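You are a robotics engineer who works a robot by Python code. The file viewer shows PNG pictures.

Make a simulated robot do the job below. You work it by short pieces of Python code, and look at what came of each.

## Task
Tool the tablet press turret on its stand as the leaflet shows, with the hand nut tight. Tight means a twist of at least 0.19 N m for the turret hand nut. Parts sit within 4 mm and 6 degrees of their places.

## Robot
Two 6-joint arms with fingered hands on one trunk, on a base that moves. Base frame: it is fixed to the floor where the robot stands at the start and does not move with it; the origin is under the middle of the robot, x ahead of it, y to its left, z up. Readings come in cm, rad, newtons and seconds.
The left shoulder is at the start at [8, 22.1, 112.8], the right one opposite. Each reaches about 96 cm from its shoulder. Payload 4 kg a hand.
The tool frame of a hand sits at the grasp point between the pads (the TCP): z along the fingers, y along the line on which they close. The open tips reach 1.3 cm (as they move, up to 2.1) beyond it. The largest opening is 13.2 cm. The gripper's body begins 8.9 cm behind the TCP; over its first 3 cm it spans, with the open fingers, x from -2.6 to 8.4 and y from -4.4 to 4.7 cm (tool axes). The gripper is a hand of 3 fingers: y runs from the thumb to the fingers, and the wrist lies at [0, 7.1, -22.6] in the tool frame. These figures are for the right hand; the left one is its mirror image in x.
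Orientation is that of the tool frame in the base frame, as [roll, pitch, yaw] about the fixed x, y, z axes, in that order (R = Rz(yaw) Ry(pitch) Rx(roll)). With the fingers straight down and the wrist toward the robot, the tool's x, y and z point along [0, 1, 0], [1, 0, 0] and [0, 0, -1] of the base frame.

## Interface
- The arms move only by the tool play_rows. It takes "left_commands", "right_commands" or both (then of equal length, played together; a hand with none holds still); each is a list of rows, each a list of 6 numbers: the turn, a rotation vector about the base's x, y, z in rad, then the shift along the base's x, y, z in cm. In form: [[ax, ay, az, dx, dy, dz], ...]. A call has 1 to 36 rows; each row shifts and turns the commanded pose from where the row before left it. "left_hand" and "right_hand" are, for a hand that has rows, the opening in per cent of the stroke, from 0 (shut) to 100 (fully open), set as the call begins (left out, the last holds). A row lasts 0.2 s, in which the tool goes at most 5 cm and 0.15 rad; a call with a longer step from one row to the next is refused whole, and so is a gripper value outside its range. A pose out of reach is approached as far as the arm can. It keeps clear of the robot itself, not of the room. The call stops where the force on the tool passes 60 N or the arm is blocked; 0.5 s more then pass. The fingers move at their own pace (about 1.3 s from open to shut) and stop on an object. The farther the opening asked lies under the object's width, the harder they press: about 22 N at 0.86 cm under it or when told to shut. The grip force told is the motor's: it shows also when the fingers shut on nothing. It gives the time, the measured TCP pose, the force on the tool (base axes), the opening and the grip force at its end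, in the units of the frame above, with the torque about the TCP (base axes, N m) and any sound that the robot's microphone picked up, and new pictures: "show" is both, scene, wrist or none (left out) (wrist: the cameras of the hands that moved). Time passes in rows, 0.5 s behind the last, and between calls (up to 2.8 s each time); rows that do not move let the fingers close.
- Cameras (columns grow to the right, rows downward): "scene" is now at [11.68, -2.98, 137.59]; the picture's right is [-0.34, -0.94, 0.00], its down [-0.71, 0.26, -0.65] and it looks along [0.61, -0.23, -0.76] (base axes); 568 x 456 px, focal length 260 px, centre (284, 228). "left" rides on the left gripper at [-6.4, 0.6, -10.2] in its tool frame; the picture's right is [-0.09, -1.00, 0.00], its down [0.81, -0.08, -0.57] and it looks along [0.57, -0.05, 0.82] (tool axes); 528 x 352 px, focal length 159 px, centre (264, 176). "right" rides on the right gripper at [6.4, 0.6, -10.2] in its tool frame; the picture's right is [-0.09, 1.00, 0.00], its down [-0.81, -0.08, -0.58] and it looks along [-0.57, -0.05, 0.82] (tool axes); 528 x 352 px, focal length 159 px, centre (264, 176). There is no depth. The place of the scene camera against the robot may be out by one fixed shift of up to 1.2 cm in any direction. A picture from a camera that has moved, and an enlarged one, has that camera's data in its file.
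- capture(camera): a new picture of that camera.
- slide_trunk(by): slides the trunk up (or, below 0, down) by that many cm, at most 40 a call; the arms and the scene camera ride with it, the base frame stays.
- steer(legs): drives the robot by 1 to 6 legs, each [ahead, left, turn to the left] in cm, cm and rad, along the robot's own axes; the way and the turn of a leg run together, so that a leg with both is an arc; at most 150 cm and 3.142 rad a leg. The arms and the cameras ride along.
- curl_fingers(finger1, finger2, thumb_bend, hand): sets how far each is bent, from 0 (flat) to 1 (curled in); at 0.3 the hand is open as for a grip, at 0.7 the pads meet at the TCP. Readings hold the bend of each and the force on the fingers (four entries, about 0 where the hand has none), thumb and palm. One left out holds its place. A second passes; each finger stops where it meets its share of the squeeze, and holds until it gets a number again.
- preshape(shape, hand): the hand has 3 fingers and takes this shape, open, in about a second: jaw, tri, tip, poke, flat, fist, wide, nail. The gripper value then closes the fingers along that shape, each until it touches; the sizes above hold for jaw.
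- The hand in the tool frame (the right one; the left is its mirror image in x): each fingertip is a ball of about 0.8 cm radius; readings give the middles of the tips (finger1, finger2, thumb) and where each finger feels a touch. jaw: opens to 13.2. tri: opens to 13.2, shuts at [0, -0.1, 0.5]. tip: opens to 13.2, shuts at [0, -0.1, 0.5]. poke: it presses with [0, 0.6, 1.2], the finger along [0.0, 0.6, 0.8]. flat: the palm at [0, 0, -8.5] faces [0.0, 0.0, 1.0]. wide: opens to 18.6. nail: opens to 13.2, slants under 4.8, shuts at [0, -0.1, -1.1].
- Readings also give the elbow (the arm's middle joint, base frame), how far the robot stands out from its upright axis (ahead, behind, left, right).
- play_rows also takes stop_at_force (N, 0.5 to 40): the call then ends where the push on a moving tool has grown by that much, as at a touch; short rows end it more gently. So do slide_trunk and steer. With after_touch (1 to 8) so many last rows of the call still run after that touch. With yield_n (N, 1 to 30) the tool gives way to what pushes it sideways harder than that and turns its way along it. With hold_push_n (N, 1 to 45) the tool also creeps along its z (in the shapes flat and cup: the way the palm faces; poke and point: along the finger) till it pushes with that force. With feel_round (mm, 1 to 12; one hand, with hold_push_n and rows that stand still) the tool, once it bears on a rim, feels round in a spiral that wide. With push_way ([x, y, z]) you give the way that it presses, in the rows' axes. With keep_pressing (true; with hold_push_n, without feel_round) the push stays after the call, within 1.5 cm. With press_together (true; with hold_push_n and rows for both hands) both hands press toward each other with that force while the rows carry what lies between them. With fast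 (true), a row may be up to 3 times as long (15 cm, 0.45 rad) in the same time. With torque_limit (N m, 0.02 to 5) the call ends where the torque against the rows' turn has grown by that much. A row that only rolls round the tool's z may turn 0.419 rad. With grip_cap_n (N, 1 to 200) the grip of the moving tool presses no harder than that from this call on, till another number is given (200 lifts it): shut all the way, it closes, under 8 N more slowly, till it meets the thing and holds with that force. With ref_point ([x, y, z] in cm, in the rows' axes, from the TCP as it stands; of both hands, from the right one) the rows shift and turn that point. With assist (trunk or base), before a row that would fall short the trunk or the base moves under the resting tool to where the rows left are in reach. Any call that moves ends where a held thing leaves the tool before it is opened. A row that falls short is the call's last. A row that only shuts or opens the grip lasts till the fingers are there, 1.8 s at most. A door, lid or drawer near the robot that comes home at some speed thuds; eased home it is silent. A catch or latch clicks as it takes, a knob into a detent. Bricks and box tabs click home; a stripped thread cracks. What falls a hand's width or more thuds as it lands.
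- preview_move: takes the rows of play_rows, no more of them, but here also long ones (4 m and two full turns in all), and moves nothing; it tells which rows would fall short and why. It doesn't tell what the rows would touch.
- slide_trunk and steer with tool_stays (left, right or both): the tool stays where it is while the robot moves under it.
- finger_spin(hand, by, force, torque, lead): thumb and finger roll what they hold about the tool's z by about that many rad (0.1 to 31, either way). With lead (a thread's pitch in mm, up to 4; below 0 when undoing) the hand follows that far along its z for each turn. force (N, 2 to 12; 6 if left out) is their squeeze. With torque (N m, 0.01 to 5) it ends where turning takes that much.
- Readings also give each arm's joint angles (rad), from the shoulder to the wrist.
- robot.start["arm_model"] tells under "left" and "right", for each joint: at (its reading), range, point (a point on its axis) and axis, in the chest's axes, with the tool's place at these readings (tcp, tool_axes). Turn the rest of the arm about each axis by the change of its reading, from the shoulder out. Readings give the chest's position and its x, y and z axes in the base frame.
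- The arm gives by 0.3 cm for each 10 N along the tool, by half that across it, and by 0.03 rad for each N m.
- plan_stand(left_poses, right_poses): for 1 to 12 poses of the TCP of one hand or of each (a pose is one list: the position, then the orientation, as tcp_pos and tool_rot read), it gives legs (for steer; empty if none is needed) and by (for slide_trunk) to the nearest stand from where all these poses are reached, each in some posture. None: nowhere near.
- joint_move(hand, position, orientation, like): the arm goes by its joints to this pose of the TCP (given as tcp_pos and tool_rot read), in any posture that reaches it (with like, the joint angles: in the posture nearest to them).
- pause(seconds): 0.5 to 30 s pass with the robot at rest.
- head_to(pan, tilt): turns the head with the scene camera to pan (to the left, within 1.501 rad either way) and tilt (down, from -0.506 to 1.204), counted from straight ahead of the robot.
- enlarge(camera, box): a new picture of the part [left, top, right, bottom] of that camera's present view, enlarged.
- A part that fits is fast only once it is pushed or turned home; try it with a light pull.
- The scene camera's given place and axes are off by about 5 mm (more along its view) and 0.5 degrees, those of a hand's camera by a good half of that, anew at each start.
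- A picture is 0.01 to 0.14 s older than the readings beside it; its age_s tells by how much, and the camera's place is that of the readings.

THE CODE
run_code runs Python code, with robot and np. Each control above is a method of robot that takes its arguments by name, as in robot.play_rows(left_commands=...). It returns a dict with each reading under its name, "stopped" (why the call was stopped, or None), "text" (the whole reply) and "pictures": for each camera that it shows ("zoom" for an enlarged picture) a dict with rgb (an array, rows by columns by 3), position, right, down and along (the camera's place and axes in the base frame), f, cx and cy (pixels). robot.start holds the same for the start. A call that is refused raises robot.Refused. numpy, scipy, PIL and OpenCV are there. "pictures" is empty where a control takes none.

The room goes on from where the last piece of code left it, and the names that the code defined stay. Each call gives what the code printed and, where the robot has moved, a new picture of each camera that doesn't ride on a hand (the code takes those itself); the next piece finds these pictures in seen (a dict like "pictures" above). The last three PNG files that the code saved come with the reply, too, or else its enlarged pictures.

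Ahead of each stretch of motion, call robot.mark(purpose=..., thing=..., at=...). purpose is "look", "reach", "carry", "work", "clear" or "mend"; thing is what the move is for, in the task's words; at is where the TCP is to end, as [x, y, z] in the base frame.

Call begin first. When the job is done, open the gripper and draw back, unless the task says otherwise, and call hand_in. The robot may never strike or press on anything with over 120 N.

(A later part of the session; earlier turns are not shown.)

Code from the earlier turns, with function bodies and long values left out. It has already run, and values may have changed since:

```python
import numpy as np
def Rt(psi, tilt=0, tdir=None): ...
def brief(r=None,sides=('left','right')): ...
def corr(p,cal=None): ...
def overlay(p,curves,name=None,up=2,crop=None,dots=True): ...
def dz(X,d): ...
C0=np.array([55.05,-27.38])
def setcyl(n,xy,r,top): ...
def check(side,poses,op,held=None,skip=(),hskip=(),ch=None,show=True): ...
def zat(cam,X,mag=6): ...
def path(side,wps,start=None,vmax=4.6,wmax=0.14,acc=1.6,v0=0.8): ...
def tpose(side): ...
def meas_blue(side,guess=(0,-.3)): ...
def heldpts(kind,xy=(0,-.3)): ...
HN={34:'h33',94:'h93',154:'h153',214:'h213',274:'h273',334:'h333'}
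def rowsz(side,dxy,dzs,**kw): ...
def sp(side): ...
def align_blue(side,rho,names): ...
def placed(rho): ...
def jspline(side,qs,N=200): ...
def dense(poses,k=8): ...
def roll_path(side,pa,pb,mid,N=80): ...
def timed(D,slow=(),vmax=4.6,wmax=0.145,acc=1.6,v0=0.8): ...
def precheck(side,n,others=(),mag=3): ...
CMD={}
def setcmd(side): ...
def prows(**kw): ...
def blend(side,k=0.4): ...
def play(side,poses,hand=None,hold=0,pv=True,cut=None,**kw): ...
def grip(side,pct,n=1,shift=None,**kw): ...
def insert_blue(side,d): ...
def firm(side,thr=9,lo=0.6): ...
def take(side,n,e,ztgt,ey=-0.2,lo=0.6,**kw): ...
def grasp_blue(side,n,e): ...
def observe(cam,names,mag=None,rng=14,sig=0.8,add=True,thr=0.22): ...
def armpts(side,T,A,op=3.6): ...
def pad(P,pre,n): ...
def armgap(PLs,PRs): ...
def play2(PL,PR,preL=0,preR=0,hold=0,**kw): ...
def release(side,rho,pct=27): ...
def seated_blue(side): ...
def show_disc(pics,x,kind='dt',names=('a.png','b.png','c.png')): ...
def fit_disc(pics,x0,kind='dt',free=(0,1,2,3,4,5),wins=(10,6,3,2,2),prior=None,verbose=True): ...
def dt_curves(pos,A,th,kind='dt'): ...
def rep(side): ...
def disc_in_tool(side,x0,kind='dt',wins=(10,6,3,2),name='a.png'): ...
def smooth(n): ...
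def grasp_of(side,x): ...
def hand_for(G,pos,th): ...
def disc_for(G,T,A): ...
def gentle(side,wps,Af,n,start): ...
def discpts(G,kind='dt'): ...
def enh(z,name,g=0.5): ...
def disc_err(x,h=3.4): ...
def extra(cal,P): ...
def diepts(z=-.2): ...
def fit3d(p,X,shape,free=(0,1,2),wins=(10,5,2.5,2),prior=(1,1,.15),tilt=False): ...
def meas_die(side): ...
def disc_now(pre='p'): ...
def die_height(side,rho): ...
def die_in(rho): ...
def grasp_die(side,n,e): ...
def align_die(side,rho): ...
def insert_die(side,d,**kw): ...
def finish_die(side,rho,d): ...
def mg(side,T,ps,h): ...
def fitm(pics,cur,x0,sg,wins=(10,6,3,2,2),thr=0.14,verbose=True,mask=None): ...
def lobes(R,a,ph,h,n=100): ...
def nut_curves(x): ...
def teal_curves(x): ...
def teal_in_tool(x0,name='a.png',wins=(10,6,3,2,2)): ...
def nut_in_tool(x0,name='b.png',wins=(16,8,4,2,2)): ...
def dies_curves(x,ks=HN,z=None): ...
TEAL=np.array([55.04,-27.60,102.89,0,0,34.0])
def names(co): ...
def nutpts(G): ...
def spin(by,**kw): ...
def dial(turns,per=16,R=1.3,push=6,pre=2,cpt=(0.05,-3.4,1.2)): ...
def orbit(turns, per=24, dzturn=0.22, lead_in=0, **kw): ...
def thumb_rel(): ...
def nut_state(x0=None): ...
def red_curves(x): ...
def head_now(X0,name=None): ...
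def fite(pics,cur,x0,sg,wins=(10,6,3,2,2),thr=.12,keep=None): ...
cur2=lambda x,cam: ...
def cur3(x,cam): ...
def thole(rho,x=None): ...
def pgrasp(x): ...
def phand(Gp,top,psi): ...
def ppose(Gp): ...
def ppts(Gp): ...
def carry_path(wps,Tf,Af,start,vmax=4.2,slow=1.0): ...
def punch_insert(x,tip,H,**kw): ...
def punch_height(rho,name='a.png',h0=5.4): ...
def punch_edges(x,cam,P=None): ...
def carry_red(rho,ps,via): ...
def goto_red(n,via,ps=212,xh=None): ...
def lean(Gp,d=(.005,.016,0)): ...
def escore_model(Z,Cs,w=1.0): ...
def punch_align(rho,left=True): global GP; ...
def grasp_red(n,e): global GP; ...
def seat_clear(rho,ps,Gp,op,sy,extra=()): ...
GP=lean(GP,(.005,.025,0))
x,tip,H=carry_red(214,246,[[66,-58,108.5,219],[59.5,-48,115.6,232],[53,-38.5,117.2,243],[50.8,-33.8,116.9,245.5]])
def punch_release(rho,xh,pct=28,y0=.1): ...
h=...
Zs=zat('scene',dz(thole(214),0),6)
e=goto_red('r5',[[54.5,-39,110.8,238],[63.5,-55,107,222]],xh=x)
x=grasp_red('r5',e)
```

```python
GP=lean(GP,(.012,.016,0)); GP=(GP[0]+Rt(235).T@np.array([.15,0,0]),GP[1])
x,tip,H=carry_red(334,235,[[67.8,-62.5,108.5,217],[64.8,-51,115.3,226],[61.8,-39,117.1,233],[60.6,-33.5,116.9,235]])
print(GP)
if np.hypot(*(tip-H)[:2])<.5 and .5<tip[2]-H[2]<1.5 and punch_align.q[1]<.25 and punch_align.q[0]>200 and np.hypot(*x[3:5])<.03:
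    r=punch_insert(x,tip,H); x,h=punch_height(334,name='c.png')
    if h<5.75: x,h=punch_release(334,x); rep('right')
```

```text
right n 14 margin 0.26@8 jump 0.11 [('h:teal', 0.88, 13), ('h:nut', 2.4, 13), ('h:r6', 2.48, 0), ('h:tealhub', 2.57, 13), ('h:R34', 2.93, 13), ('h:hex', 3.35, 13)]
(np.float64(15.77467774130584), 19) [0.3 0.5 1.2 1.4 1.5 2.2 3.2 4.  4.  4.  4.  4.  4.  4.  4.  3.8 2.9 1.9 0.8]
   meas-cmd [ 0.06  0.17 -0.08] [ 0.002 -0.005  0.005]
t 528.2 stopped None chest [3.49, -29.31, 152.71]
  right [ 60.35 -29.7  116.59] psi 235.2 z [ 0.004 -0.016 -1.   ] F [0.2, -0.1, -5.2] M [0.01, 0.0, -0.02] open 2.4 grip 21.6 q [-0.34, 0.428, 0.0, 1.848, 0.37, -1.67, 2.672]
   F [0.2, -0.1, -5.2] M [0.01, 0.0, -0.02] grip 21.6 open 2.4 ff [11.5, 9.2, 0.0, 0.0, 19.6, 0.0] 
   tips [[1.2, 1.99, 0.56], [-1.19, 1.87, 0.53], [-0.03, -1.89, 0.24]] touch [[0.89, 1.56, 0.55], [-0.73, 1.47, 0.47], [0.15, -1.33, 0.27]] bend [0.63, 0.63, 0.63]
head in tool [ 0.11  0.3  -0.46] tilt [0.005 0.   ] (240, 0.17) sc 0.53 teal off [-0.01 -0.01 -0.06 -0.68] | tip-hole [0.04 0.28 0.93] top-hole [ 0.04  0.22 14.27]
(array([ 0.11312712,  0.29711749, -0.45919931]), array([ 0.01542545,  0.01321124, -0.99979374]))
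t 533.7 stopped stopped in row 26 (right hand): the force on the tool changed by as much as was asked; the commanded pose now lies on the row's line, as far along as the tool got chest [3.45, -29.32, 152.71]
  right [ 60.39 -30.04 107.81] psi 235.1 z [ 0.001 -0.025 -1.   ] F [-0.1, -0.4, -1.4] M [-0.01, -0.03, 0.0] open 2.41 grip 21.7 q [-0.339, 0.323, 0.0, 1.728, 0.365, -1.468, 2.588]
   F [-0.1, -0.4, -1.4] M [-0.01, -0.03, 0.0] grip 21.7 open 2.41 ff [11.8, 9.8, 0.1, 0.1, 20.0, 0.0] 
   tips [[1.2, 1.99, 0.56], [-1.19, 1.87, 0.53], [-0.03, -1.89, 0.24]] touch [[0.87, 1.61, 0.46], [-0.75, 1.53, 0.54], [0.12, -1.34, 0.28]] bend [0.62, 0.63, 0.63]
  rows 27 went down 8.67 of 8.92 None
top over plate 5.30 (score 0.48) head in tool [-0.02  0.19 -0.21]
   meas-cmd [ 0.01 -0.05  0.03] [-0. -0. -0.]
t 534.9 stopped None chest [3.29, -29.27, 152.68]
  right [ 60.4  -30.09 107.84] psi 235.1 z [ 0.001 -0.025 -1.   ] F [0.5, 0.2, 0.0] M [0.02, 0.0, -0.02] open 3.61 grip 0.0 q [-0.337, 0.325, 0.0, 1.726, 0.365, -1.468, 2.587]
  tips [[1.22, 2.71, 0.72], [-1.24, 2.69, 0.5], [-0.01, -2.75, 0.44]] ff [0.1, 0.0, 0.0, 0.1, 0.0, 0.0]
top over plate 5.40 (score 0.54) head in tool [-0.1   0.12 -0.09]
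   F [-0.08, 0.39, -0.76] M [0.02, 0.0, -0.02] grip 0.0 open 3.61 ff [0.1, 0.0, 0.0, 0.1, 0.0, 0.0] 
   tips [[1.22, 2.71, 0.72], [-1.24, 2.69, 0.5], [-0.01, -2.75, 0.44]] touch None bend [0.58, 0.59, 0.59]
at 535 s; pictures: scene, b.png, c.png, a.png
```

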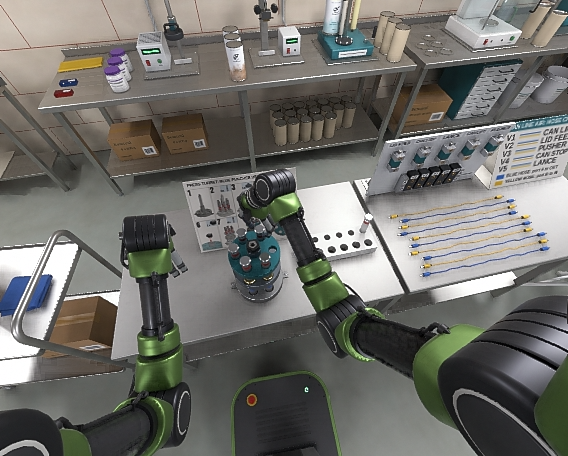

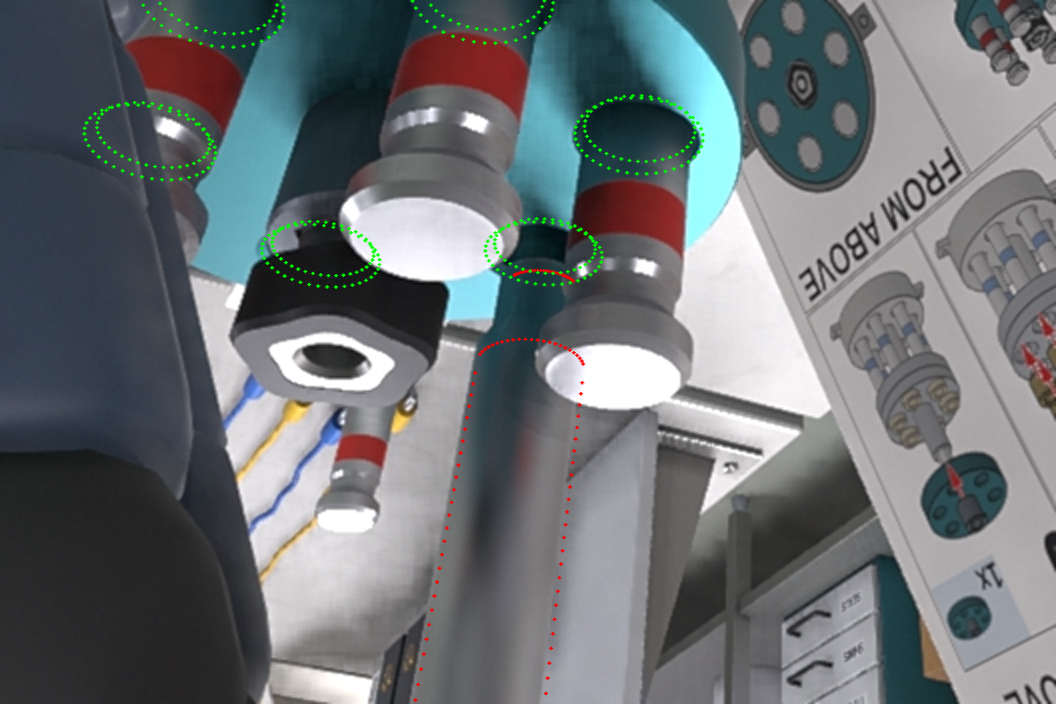

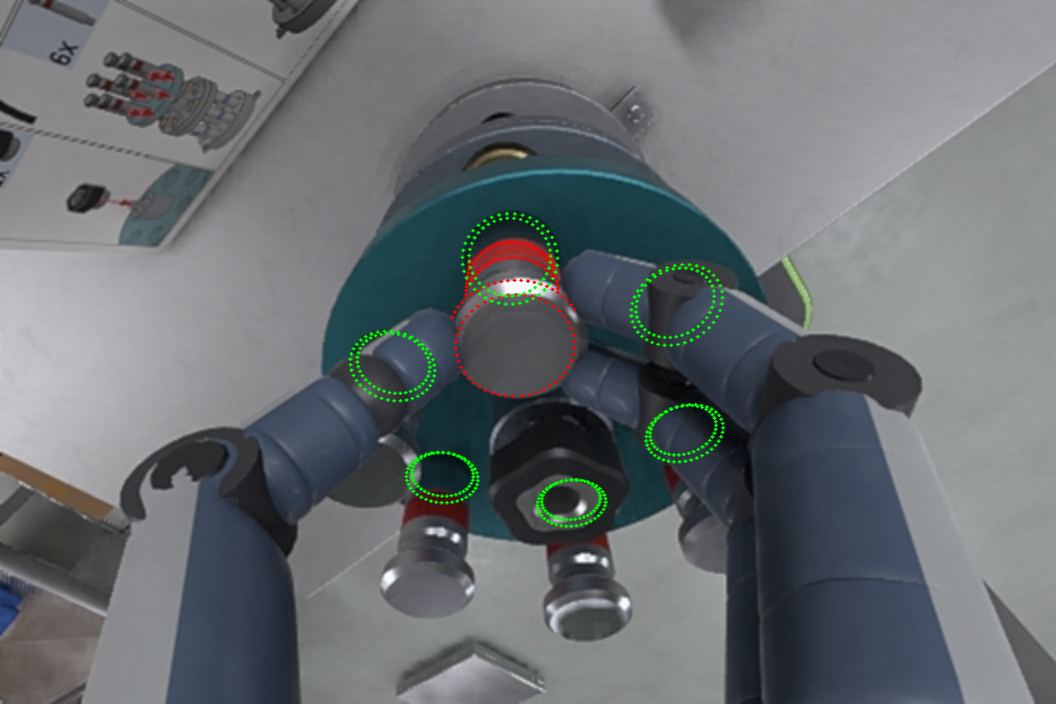

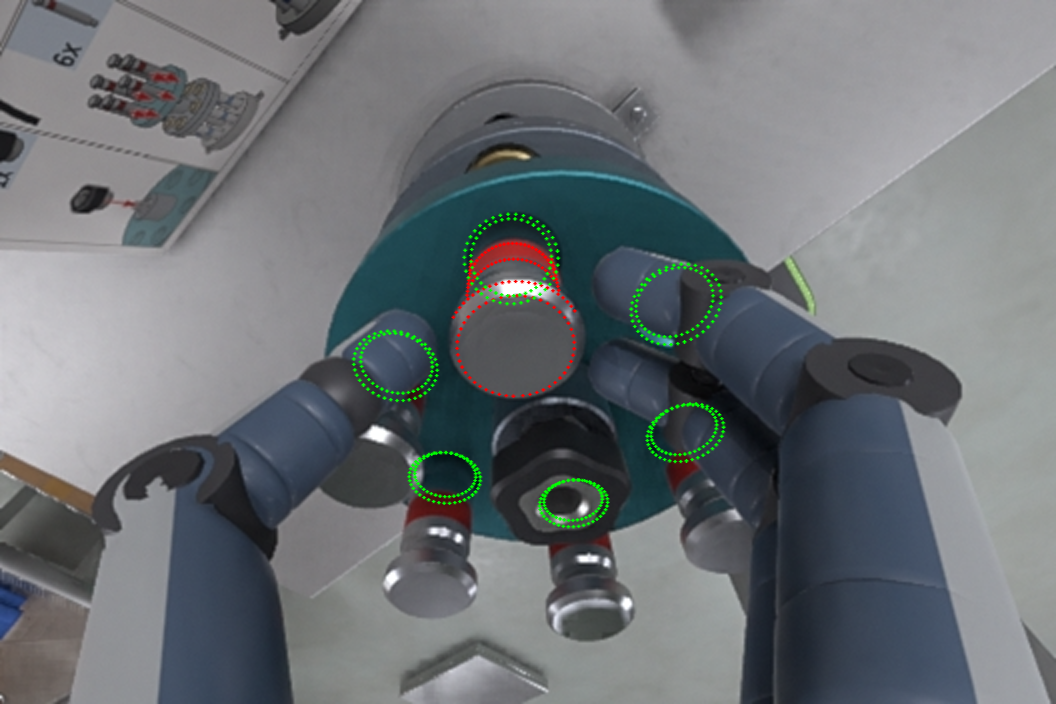

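```python
e=goto_red('r6',[[62,-40,110.8,231],[66.5,-59,107,219]],ps=210,xh=x)
x=grasp_red('r6',e)
```

```text
right n 13 margin 0.41@0 jump 0.13 [('R334', 1.11, 0), ('r6', 2.14, 12), ('R34', 4.0, 0), ('nut', 4.36, 0), ('tealhub', 5.82, 0), ('R214', 6.21, 0)]
   meas-cmd [ 0.01  0.06 -0.08] [-0.    -0.004 -0.003]
t 539.2 stopped None chest [3.42, -29.56, 152.86]
  right [ 69.41 -72.59  97.28] psi 209.9 z [ 0.008 -0.    -1.   ] F [0.1, -0.8, 0.0] M [0.01, 0.05, 0.01] open 3.58 grip 0.1 q [0.45, 0.555, 0.0, 1.045, 0.602, -1.215, 2.072]
tcp [ 69.39 -72.52  97.22] r6 in tool [0.03 0.32 3.05] [[1.15, 2.57, 0.64], [-1.24, 2.69, 0.5], [-0.01, -2.75, 0.44]]
[ 0.01 -0.02 -3.39]
right n 5 margin 0.80@0 jump 0.04 [('rack', 8.23, 4), ('table', 12.27, 4), ('leaf', 22.94, 4), ('R214', 30.82, 3), ('teal', 31.32, 4), ('R334', 34.81, 4)]
   meas-cmd [ 0.15  0.02 -0.13] [ 0.001 -0.002 -0.001]
t 540.4 stopped None chest [3.44, -29.57, 152.86]
  right [ 69.51 -72.62  93.82] psi 209.9 z [ 0.001  0.001 -1.   ] F [0.2, 0.2, -0.1] M [0.01, -0.01, -0.02] open 4.93 grip 0.0 q [0.452, 0.581, 0.0, 0.899, 0.632, -1.119, 1.995]
tcp [ 69.54 -72.56  93.74] r6 in tool [-0.11  0.36 -0.43] [[1.18, 3.26, 0.65], [-1.21, 3.3, 0.51], [-0.03, -3.43, 0.49]]
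second measure [-0.08  0.34 -0.47]
   meas-cmd [ 0.08  0.   -0.13] [ 0.001 -0.001 -0.001]
t 542.7 stopped None chest [3.44, -29.58, 152.86]
  right [ 69.5  -72.63  93.77] psi 209.9 z [-0.001 -0.    -1.   ] F [0.1, 0.4, -0.2] M [-0.02, 0.01, 0.01] open 2.33 grip 15.7 q [0.452, 0.581, 0.0, 0.897, 0.632, -1.117, 1.995]
  tips [[1.22, 1.87, 0.49], [-1.11, 2.02, 0.44], [-0.03, -1.97, 0.42]] ff [8.3, 7.1, 0.0, 0.0, 14.5, 0.0]
head in tool [-0.11  0.23 -0.5 ] axis [-0.003 -0.011 -1.   ] (171, 0.16)
at 543 s; pictures: scene, a.png, b.png
```

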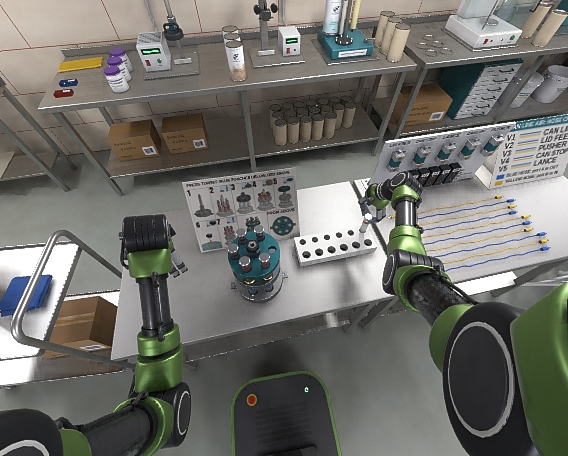

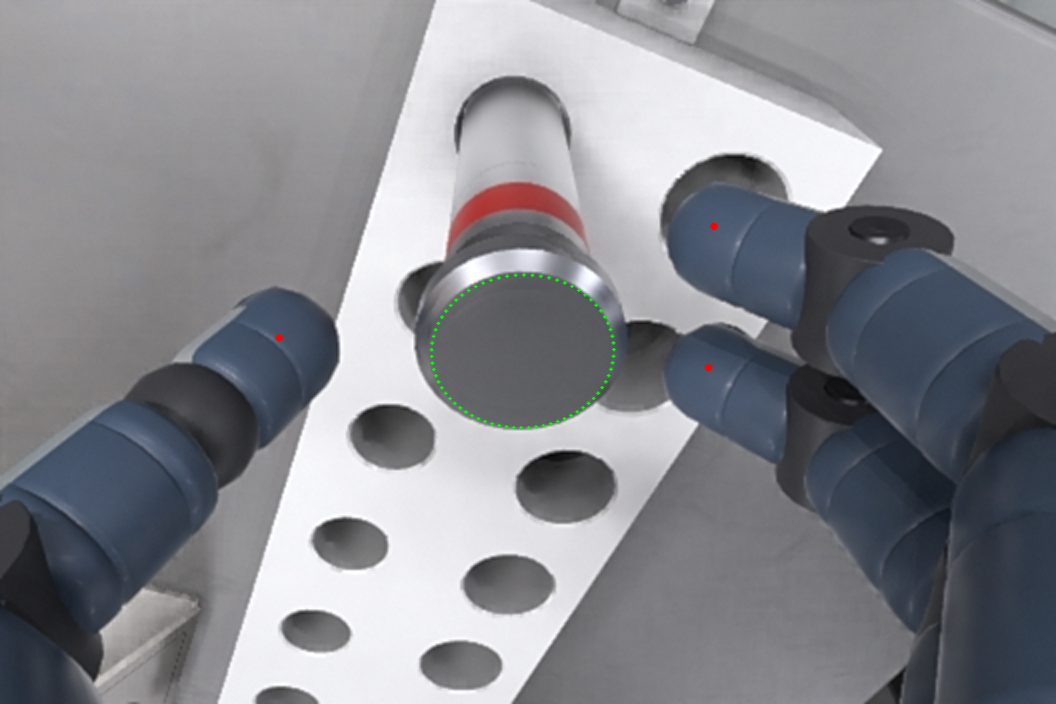

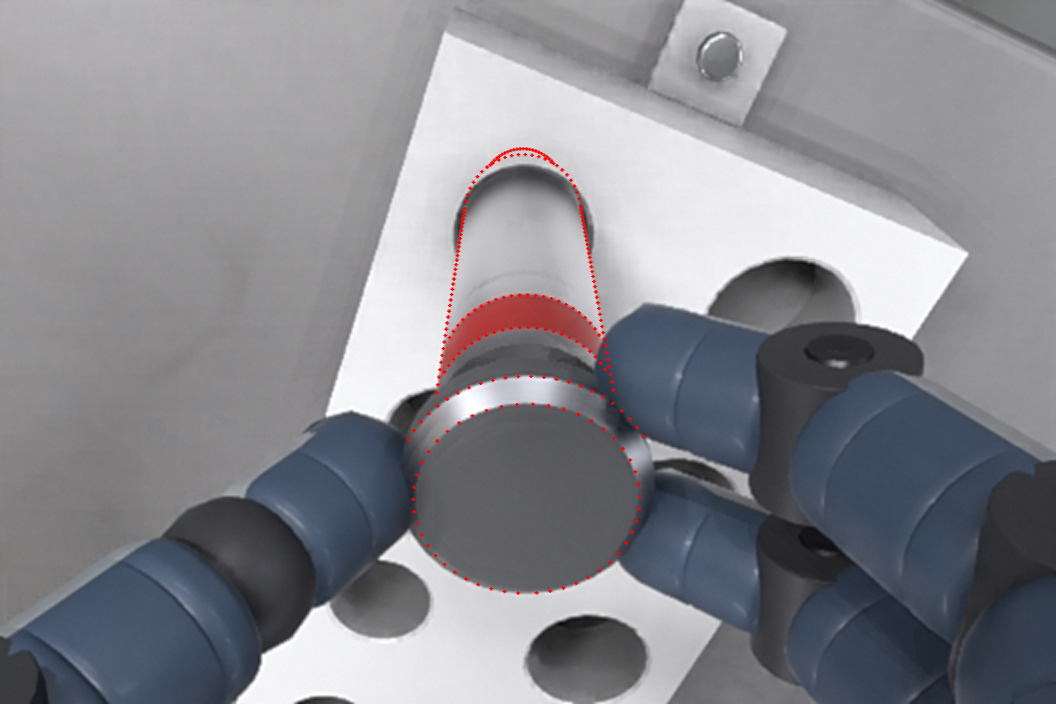

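```python
GP=lean(GP,(.008,.018,0)); GP=(GP[0]+Rt(239).T@np.array([.15,.1,0]),GP[1])
x,tip,H=carry_red(274,239,[[67.3,-67.5,108.5,215],[62,-55.5,115.3,225],[57,-43,117.1,235],[55.7,-37,116.9,238.5]])
print(GP)
print(seat_clear(274,239,GP,2.4,0),'|',seat_clear(274,239,GP,3.6,.1))
```

```text
right n 14 margin 0.18@9 jump 0.14 [('h:teal', 0.88, 13), ('h:nut', 2.38, 13), ('h:tealhub', 2.57, 13), ('h:R214', 2.93, 13), ('h:R334', 2.93, 13), ('h:hex', 3.33, 13)]
(np.float64(16.0486376246845), 19) [0.4 0.5 1.3 1.5 1.6 2.5 3.6 4.2 4.2 4.2 4.2 4.2 4.2 4.2 4.2 4.1 3.2 2.1 0.9]
   meas-cmd [0.12 0.02 0.08] [ 0.001 -0.003  0.   ]
t 547.7 stopped None chest [3.4, -29.36, 152.75]
  right [ 55.73 -33.41 116.63] psi 238.8 z [ 0.006 -0.008 -1.   ] F [1.1, -0.1, -5.4] M [-0.03, -0.07, 0.02] open 2.29 grip 22.3 q [-0.283, 0.312, 0.0, 2.033, 0.45, -1.768, 2.621]
   F [1.1, -0.1, -5.4] M [-0.03, -0.07, 0.02] grip 22.3 open 2.29 ff [12.1, 9.4, 0.0, 0.0, 19.8, 0.0] 
   tips [[1.19, 1.92, 0.61], [-1.11, 2.02, 0.44], [-0.03, -1.97, 0.42]] touch [[0.87, 1.43, 0.52], [-0.79, 1.49, 0.47], [0.0, -1.45, 0.29]] bend [0.63, 0.63, 0.63]
head in tool [-0.06  0.22 -0.53] tilt [-0.    -0.003] (238, 0.16) sc 0.53 teal off [-0.06  0.07 -0.11 -0.77] | tip-hole [ 0.2  -0.17  1.11] top-hole [ 0.16 -0.16 14.45]
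(array([-0.05797441,  0.22277458, -0.53038936]), array([ 0.00449226,  0.00613499, -0.99997109]))
R334 0.81 m0.25 | R334 0.51 m0.25
at 548 s; pictures: scene, a.png, b.png
```

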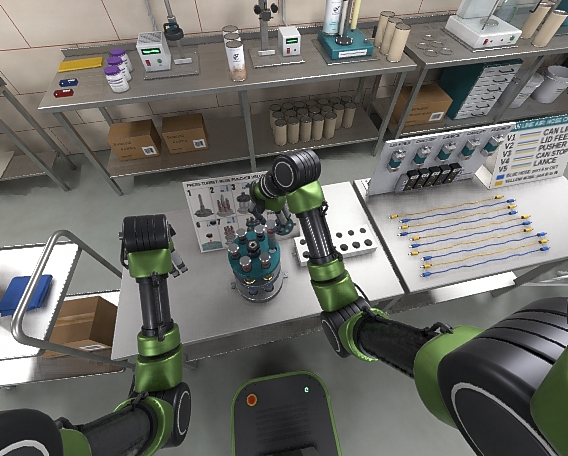

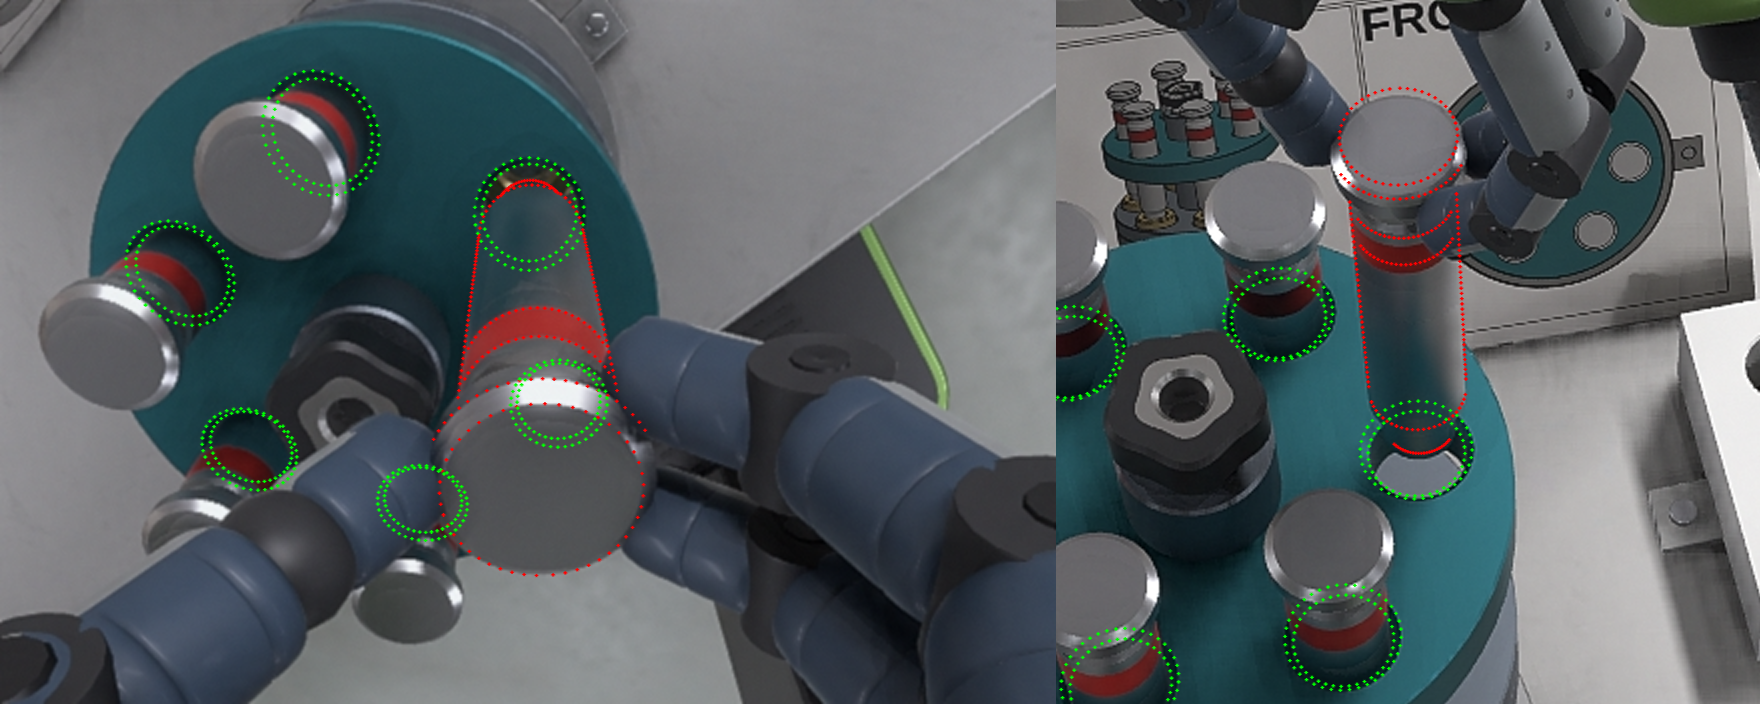

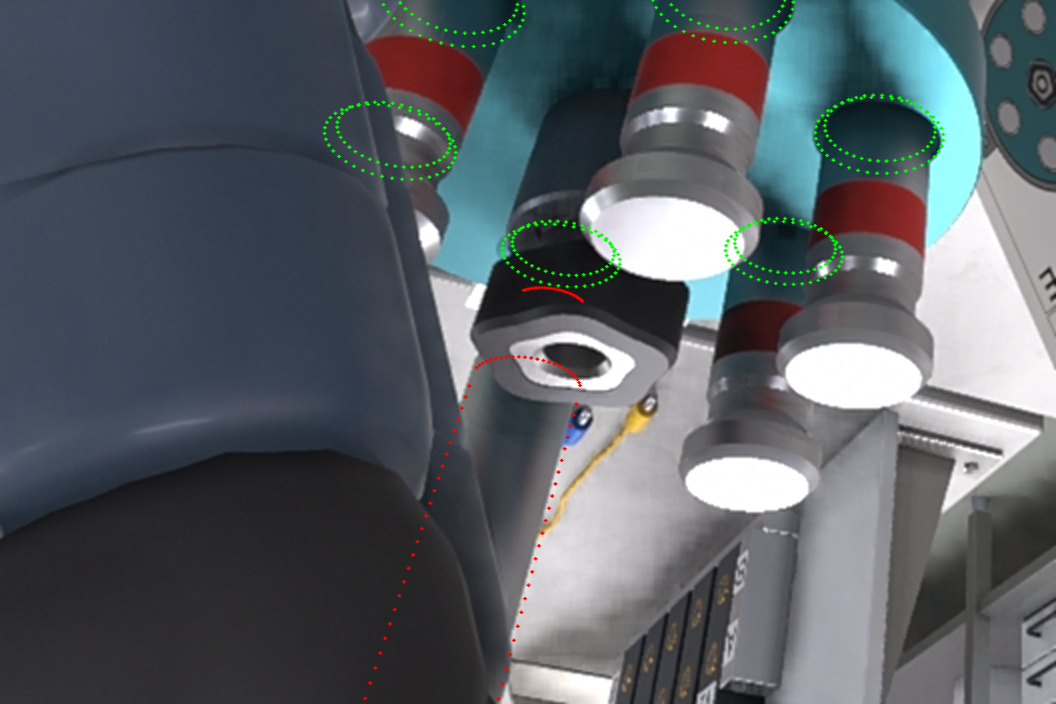

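```python
r=punch_insert(x,H+(tip-H)*[.8,.8,1],H); x,h=punch_height(274,name='c.png')
if h<5.75: x,h=punch_release(274,x); rep('right')
```

```text
t 553.2 stopped stopped in row 25 (right hand): the force on the tool changed by as much as was asked; the commanded pose now lies on the row's line, as far along as the tool got chest [3.38, -29.36, 152.74]
  right [ 55.47 -33.29 107.8 ] psi 238.9 z [ 0.005 -0.009 -1.   ] F [0.8, 0.4, -3.1] M [0.0, 0.02, -0.04] open 2.31 grip 21.8 q [-0.286, 0.188, 0.0, 1.913, 0.438, -1.545, 2.519]
   F [0.8, 0.4, -3.1] M [0.0, 0.02, -0.04] grip 21.8 open 2.31 ff [13.7, 10.2, 0.1, 0.1, 21.8, 0.0] 
   tips [[1.19, 1.92, 0.61], [-1.11, 2.02, 0.44], [0.03, -1.86, 0.32]] touch [[0.87, 1.52, 0.48], [-0.73, 1.63, 0.48], [0.02, -1.4, 0.28]] bend [0.63, 0.63, 0.63]
  rows 27 went down 8.84 of 9.10 None
top over plate 5.50 (score 0.52) head in tool [-0.1   0.16 -0.49]
   meas-cmd [-0.18  0.16 -0.01] [-0.001 -0.003  0.002]
t 554.3 stopped None chest [3.28, -29.42, 152.74]
  right [ 55.42 -33.27 107.76] psi 238.9 z [ 0.006 -0.008 -1.   ] F [-0.9, 0.6, 0.3] M [0.01, -0.02, -0.02] open 3.77 grip 0.1 q [-0.286, 0.187, 0.0, 1.913, 0.44, -1.543, 2.517]
  tips [[1.23, 2.72, 0.48], [-1.2, 2.62, 0.47], [0.04, -2.63, 0.41]] ff [0.1, 0.0, 0.0, 0.0, 0.0, 0.0]
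top over plate 5.50 (score 0.58) head in tool [-0.02  0.14 -0.52]
   F [0.28, 0.16, -0.8] M [0.01, -0.02, -0.02] grip 0.1 open 3.77 ff [0.1, 0.0, 0.0, 0.0, 0.0, 0.0] 
   tips [[1.23, 2.72, 0.48], [-1.2, 2.62, 0.47], [0.04, -2.63, 0.41]] touch None bend [0.59, 0.59, 0.58]
at 554 s; pictures: scene, c.png, a.png
```

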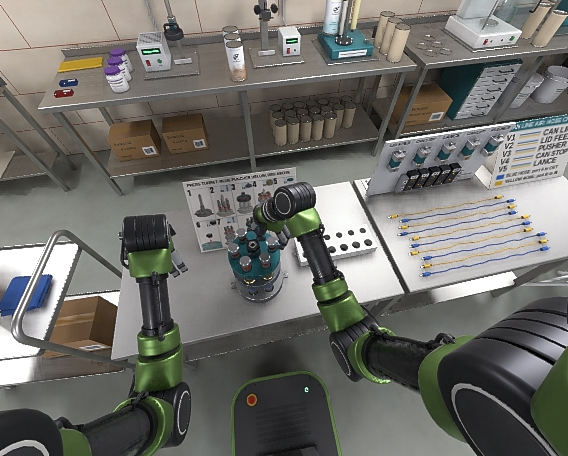

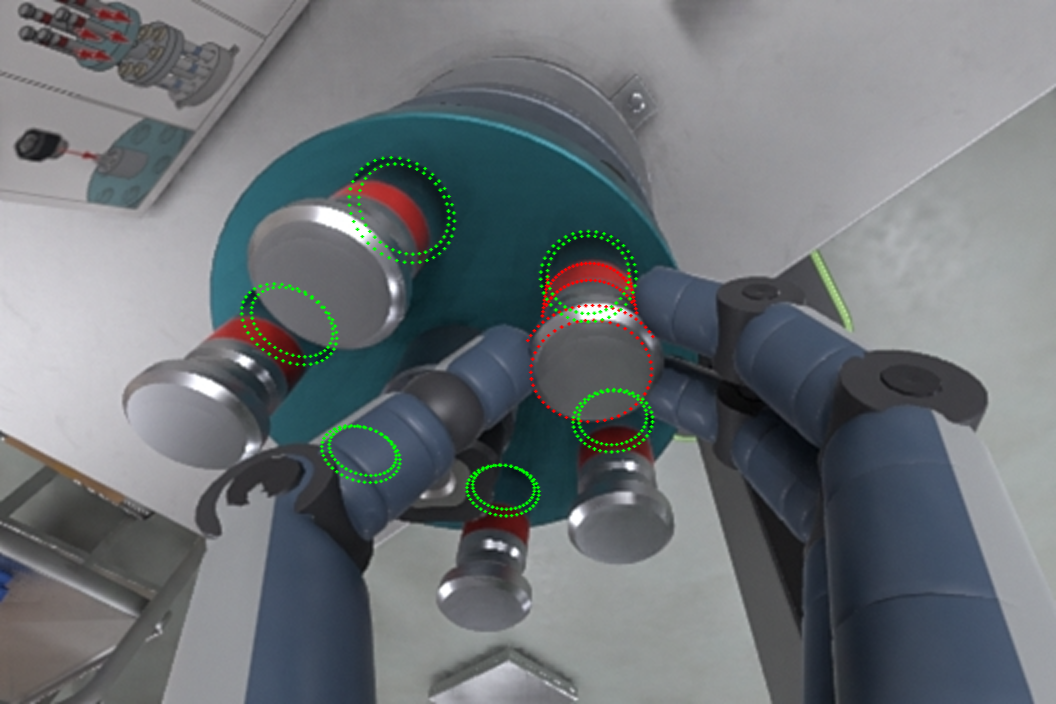

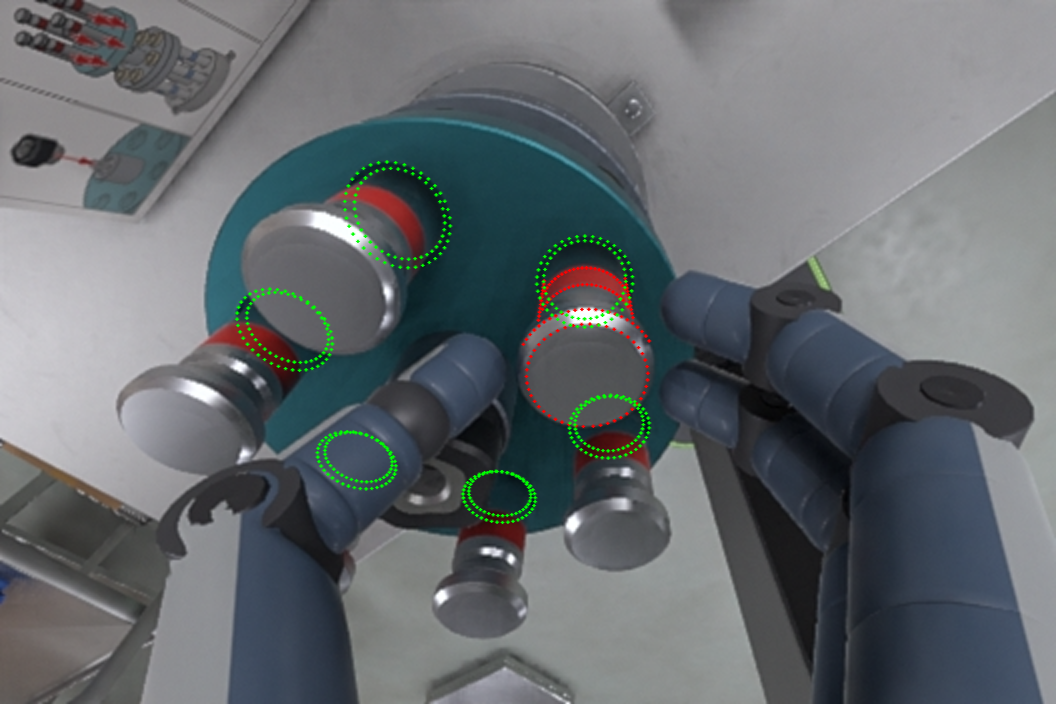

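```python
robot.mark(purpose="clear", thing="tablet press turret", at=[59,-53,108])
T,A=CMD['right']
P=path('right',[[T[0],T[1],112,239,1.8]],start=CMD['right']); play('right',P)
P=path('right',[[56.5,-40,112.3,232],[59,-53,108,212]],start=CMD['right']); m,j,b=check('right',P,13.2); assert m>.1
play('right',P,hand=100)
Zs=zat('scene',np.r_[C0,97],5.5); overlay(Zs,[],'a.png')
Zr=zat('right',np.r_[C0,97],2.6); overlay(Zr,[],'b.png')
Zl=zat('left',np.r_[C0,98],2.4); overlay(Zl,[],'c.png')
xt_=fitm([Zs],teal_curves,TEAL,[.5,.5,.05,.005,.005,1],wins=(5,3,2,2)); Z6=zat('scene',np.r_[C0,106],6)
for k in HN:
    xq=fite([Z6],lambda y,cam:punch_edges(y,cam)[:4],np.r_[thole(k,xt_)+[0,0,5.4],0,0],[.05,.05,.5,0,0],wins=(6,3,2,2)); print(k,(xq[:3]-thole(k,xt_)).round(2),fite.q)
xn=fitm([Z6],nut_curves,np.r_[xt_[:3]+[0,0,5.05],0,0,37.8],[.1,.1,.2,0,0,5],wins=(5,3,2,2))
```

```text
meas-cmd [-0.21  0.07 -0.06] [ 0.    -0.005  0.   ]
t 555.4 stopped None chest [3.29, -29.41, 152.74]
  right [ 55.44 -33.33 111.85] psi 238.9 z [ 0.005  0.001 -1.   ] F [0.1, 0.3, 0.0] M [0.01, -0.01, 0.01] open 3.81 grip 0.0 q [-0.283, 0.236, 0.0, 1.979, 0.45, -1.644, 2.566]
right n 8 margin 0.34@3 jump 0.09 [('R34', 2.38, 0), ('R334', 2.52, 1), ('nut', 3.37, 0), ('R274', 4.22, 2), ('thread', 5.18, 0), ('R94', 5.29, 0)]
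   meas-cmd [-0.02 -0.17  0.12] [ 0.003 -0.003  0.001]
t 557.3 stopped None chest [3.32, -29.3, 152.68]
  right [ 58.96 -53.21 108.08] psi 212.1 z [ 0.004  0.004 -1.   ] F [0.0, 0.2, 0.1] M [-0.03, 0.0, -0.03] open 13.12 grip 0.0 q [0.141, 0.183, 0.0, 1.927, 0.428, -1.534, 2.56]
fit [ 55.013 -27.614 102.892  -0.003  -0.005  33.365] n 601 median 0.21
34 [-0.01  0.01  5.36] (114, 0.16)
94 [-0.68 -0.1   6.56] (115, 0.16)
154 [-0.91 -0.14  7.25] (114, 0.17)
214 [-0.    0.02  5.49] (115, 0.15)
274 [-0.    0.06  5.41] (112, 0.02)
334 [-0.    0.05  5.42] (109, 0.01)
fit [ 55.018 -27.595 107.943   0.      0.     38.068] n 271 median 0.16
at 557 s; pictures: scene, a.png, b.png, c.png
```

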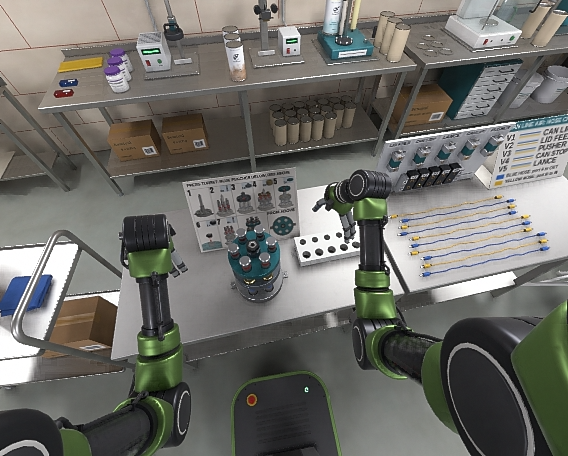

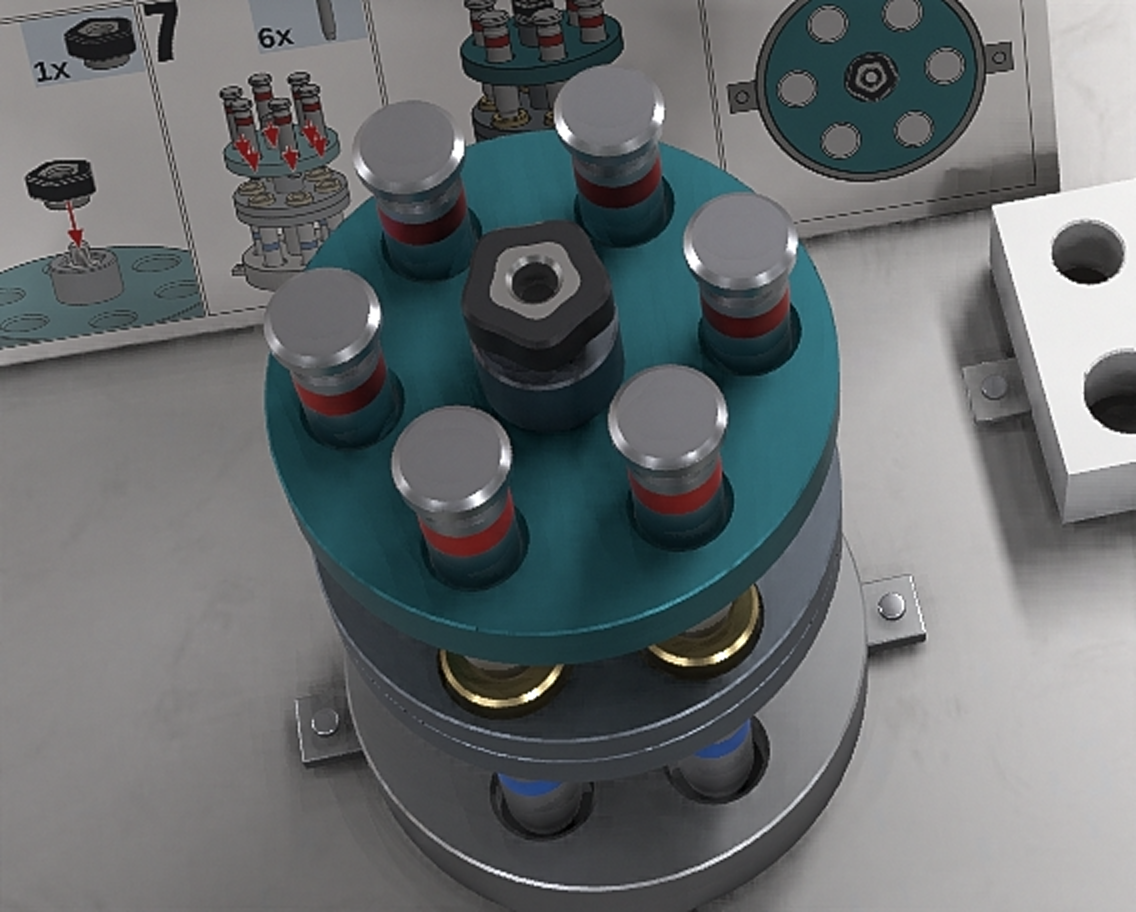

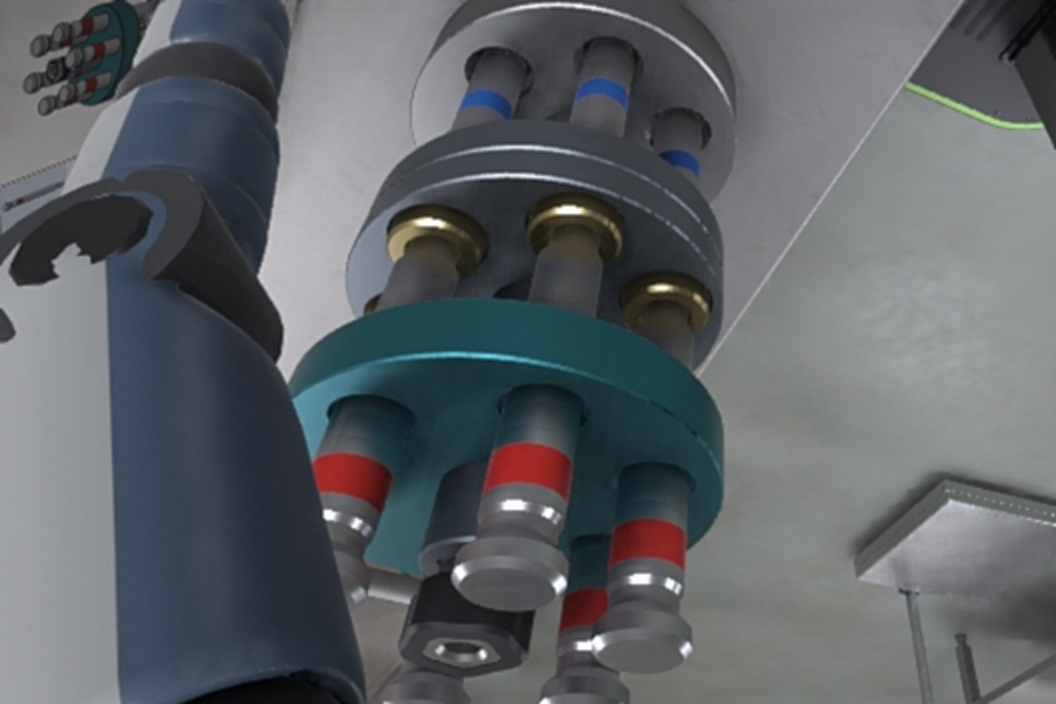

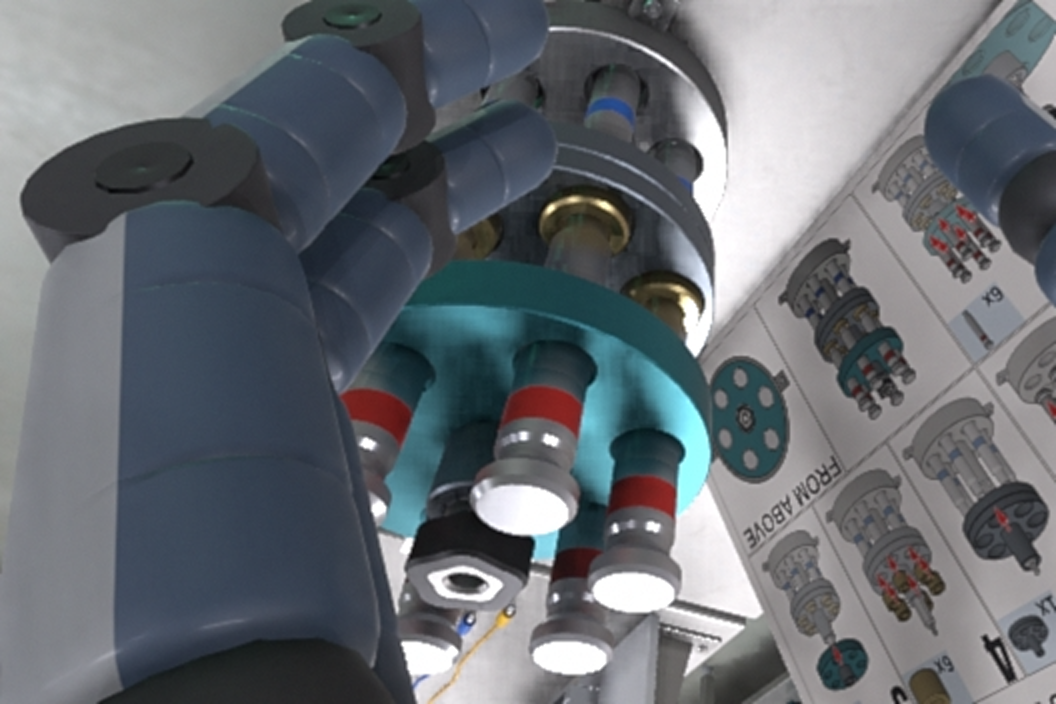

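```python
views={'scene':(Z6,xt_)}
for cam in ('left','right'):
    Zv=zat(cam,np.r_[C0,105],3.2); views[cam]=(Zv,fitm([Zv],teal_curves,xt_,[.5,.5,.3,.004,.004,.5],wins=(8,4,2,2),verbose=False))
for (cam,(Zv,xv)),nm in zip(views.items(),('a.png','b.png','c.png')):
    c_=corr(Zv)['position']; out={}; Cs=[]
    for k in HN:
        sc,h=max((escore_model(Zv,punch_edges(np.r_[thole(k,xv)+[0,0,h],0,0],c_)[:4]),h) for h in np.arange(4.6,7.6,.05)); out[k]=(round(float(h),2),round(float(sc),2))
        Cs+=punch_edges(np.r_[thole(k,xv)+[0,0,5.42],0,0],c_)[:4]
    print(cam,out); overlay(Zv,[np.concatenate(Cs)],nm)
brief()
```

```text
scene {34: (5.45, 0.54), 94: (5.45, 0.55), 154: (5.55, 0.58), 214: (5.6, 0.56), 274: (5.45, 0.54), 334: (5.5, 0.54)}
left {34: (5.35, 0.62), 94: (5.35, 0.62), 154: (5.25, 0.35), 214: (6.1, 0.14), 274: (5.2, 0.43), 334: (5.2, 0.58)}
right {34: (5.75, 0.21), 94: (6.2, 0.4), 154: (5.35, 0.42), 214: (5.3, 0.5), 274: (5.3, 0.55), 334: (5.3, 0.31)}
t 557.3 stopped None chest [3.32, -29.3, 152.68]
  left [ 51.86  -5.64 110.3 ] psi 207.0 z [-0.001 -0.003 -1.   ] F [-0.3, -1.1, -0.2] M [-0.01, -0.01, 0.04] open 6.03 grip 0.0 q [-0.052, 0.031, 0.0, 2.187, -0.321, -1.585, -2.735]
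  right [ 58.96 -53.21 108.08] psi 212.1 z [ 0.004  0.004 -1.   ] F [0.0, 0.2, 0.1] M [-0.03, 0.0, -0.03] open 13.12 grip 0.0 q [0.141, 0.183, 0.0, 1.927, 0.428, -1.534, 2.56]
at 557 s; pictures: a.png, b.png, c.png
```

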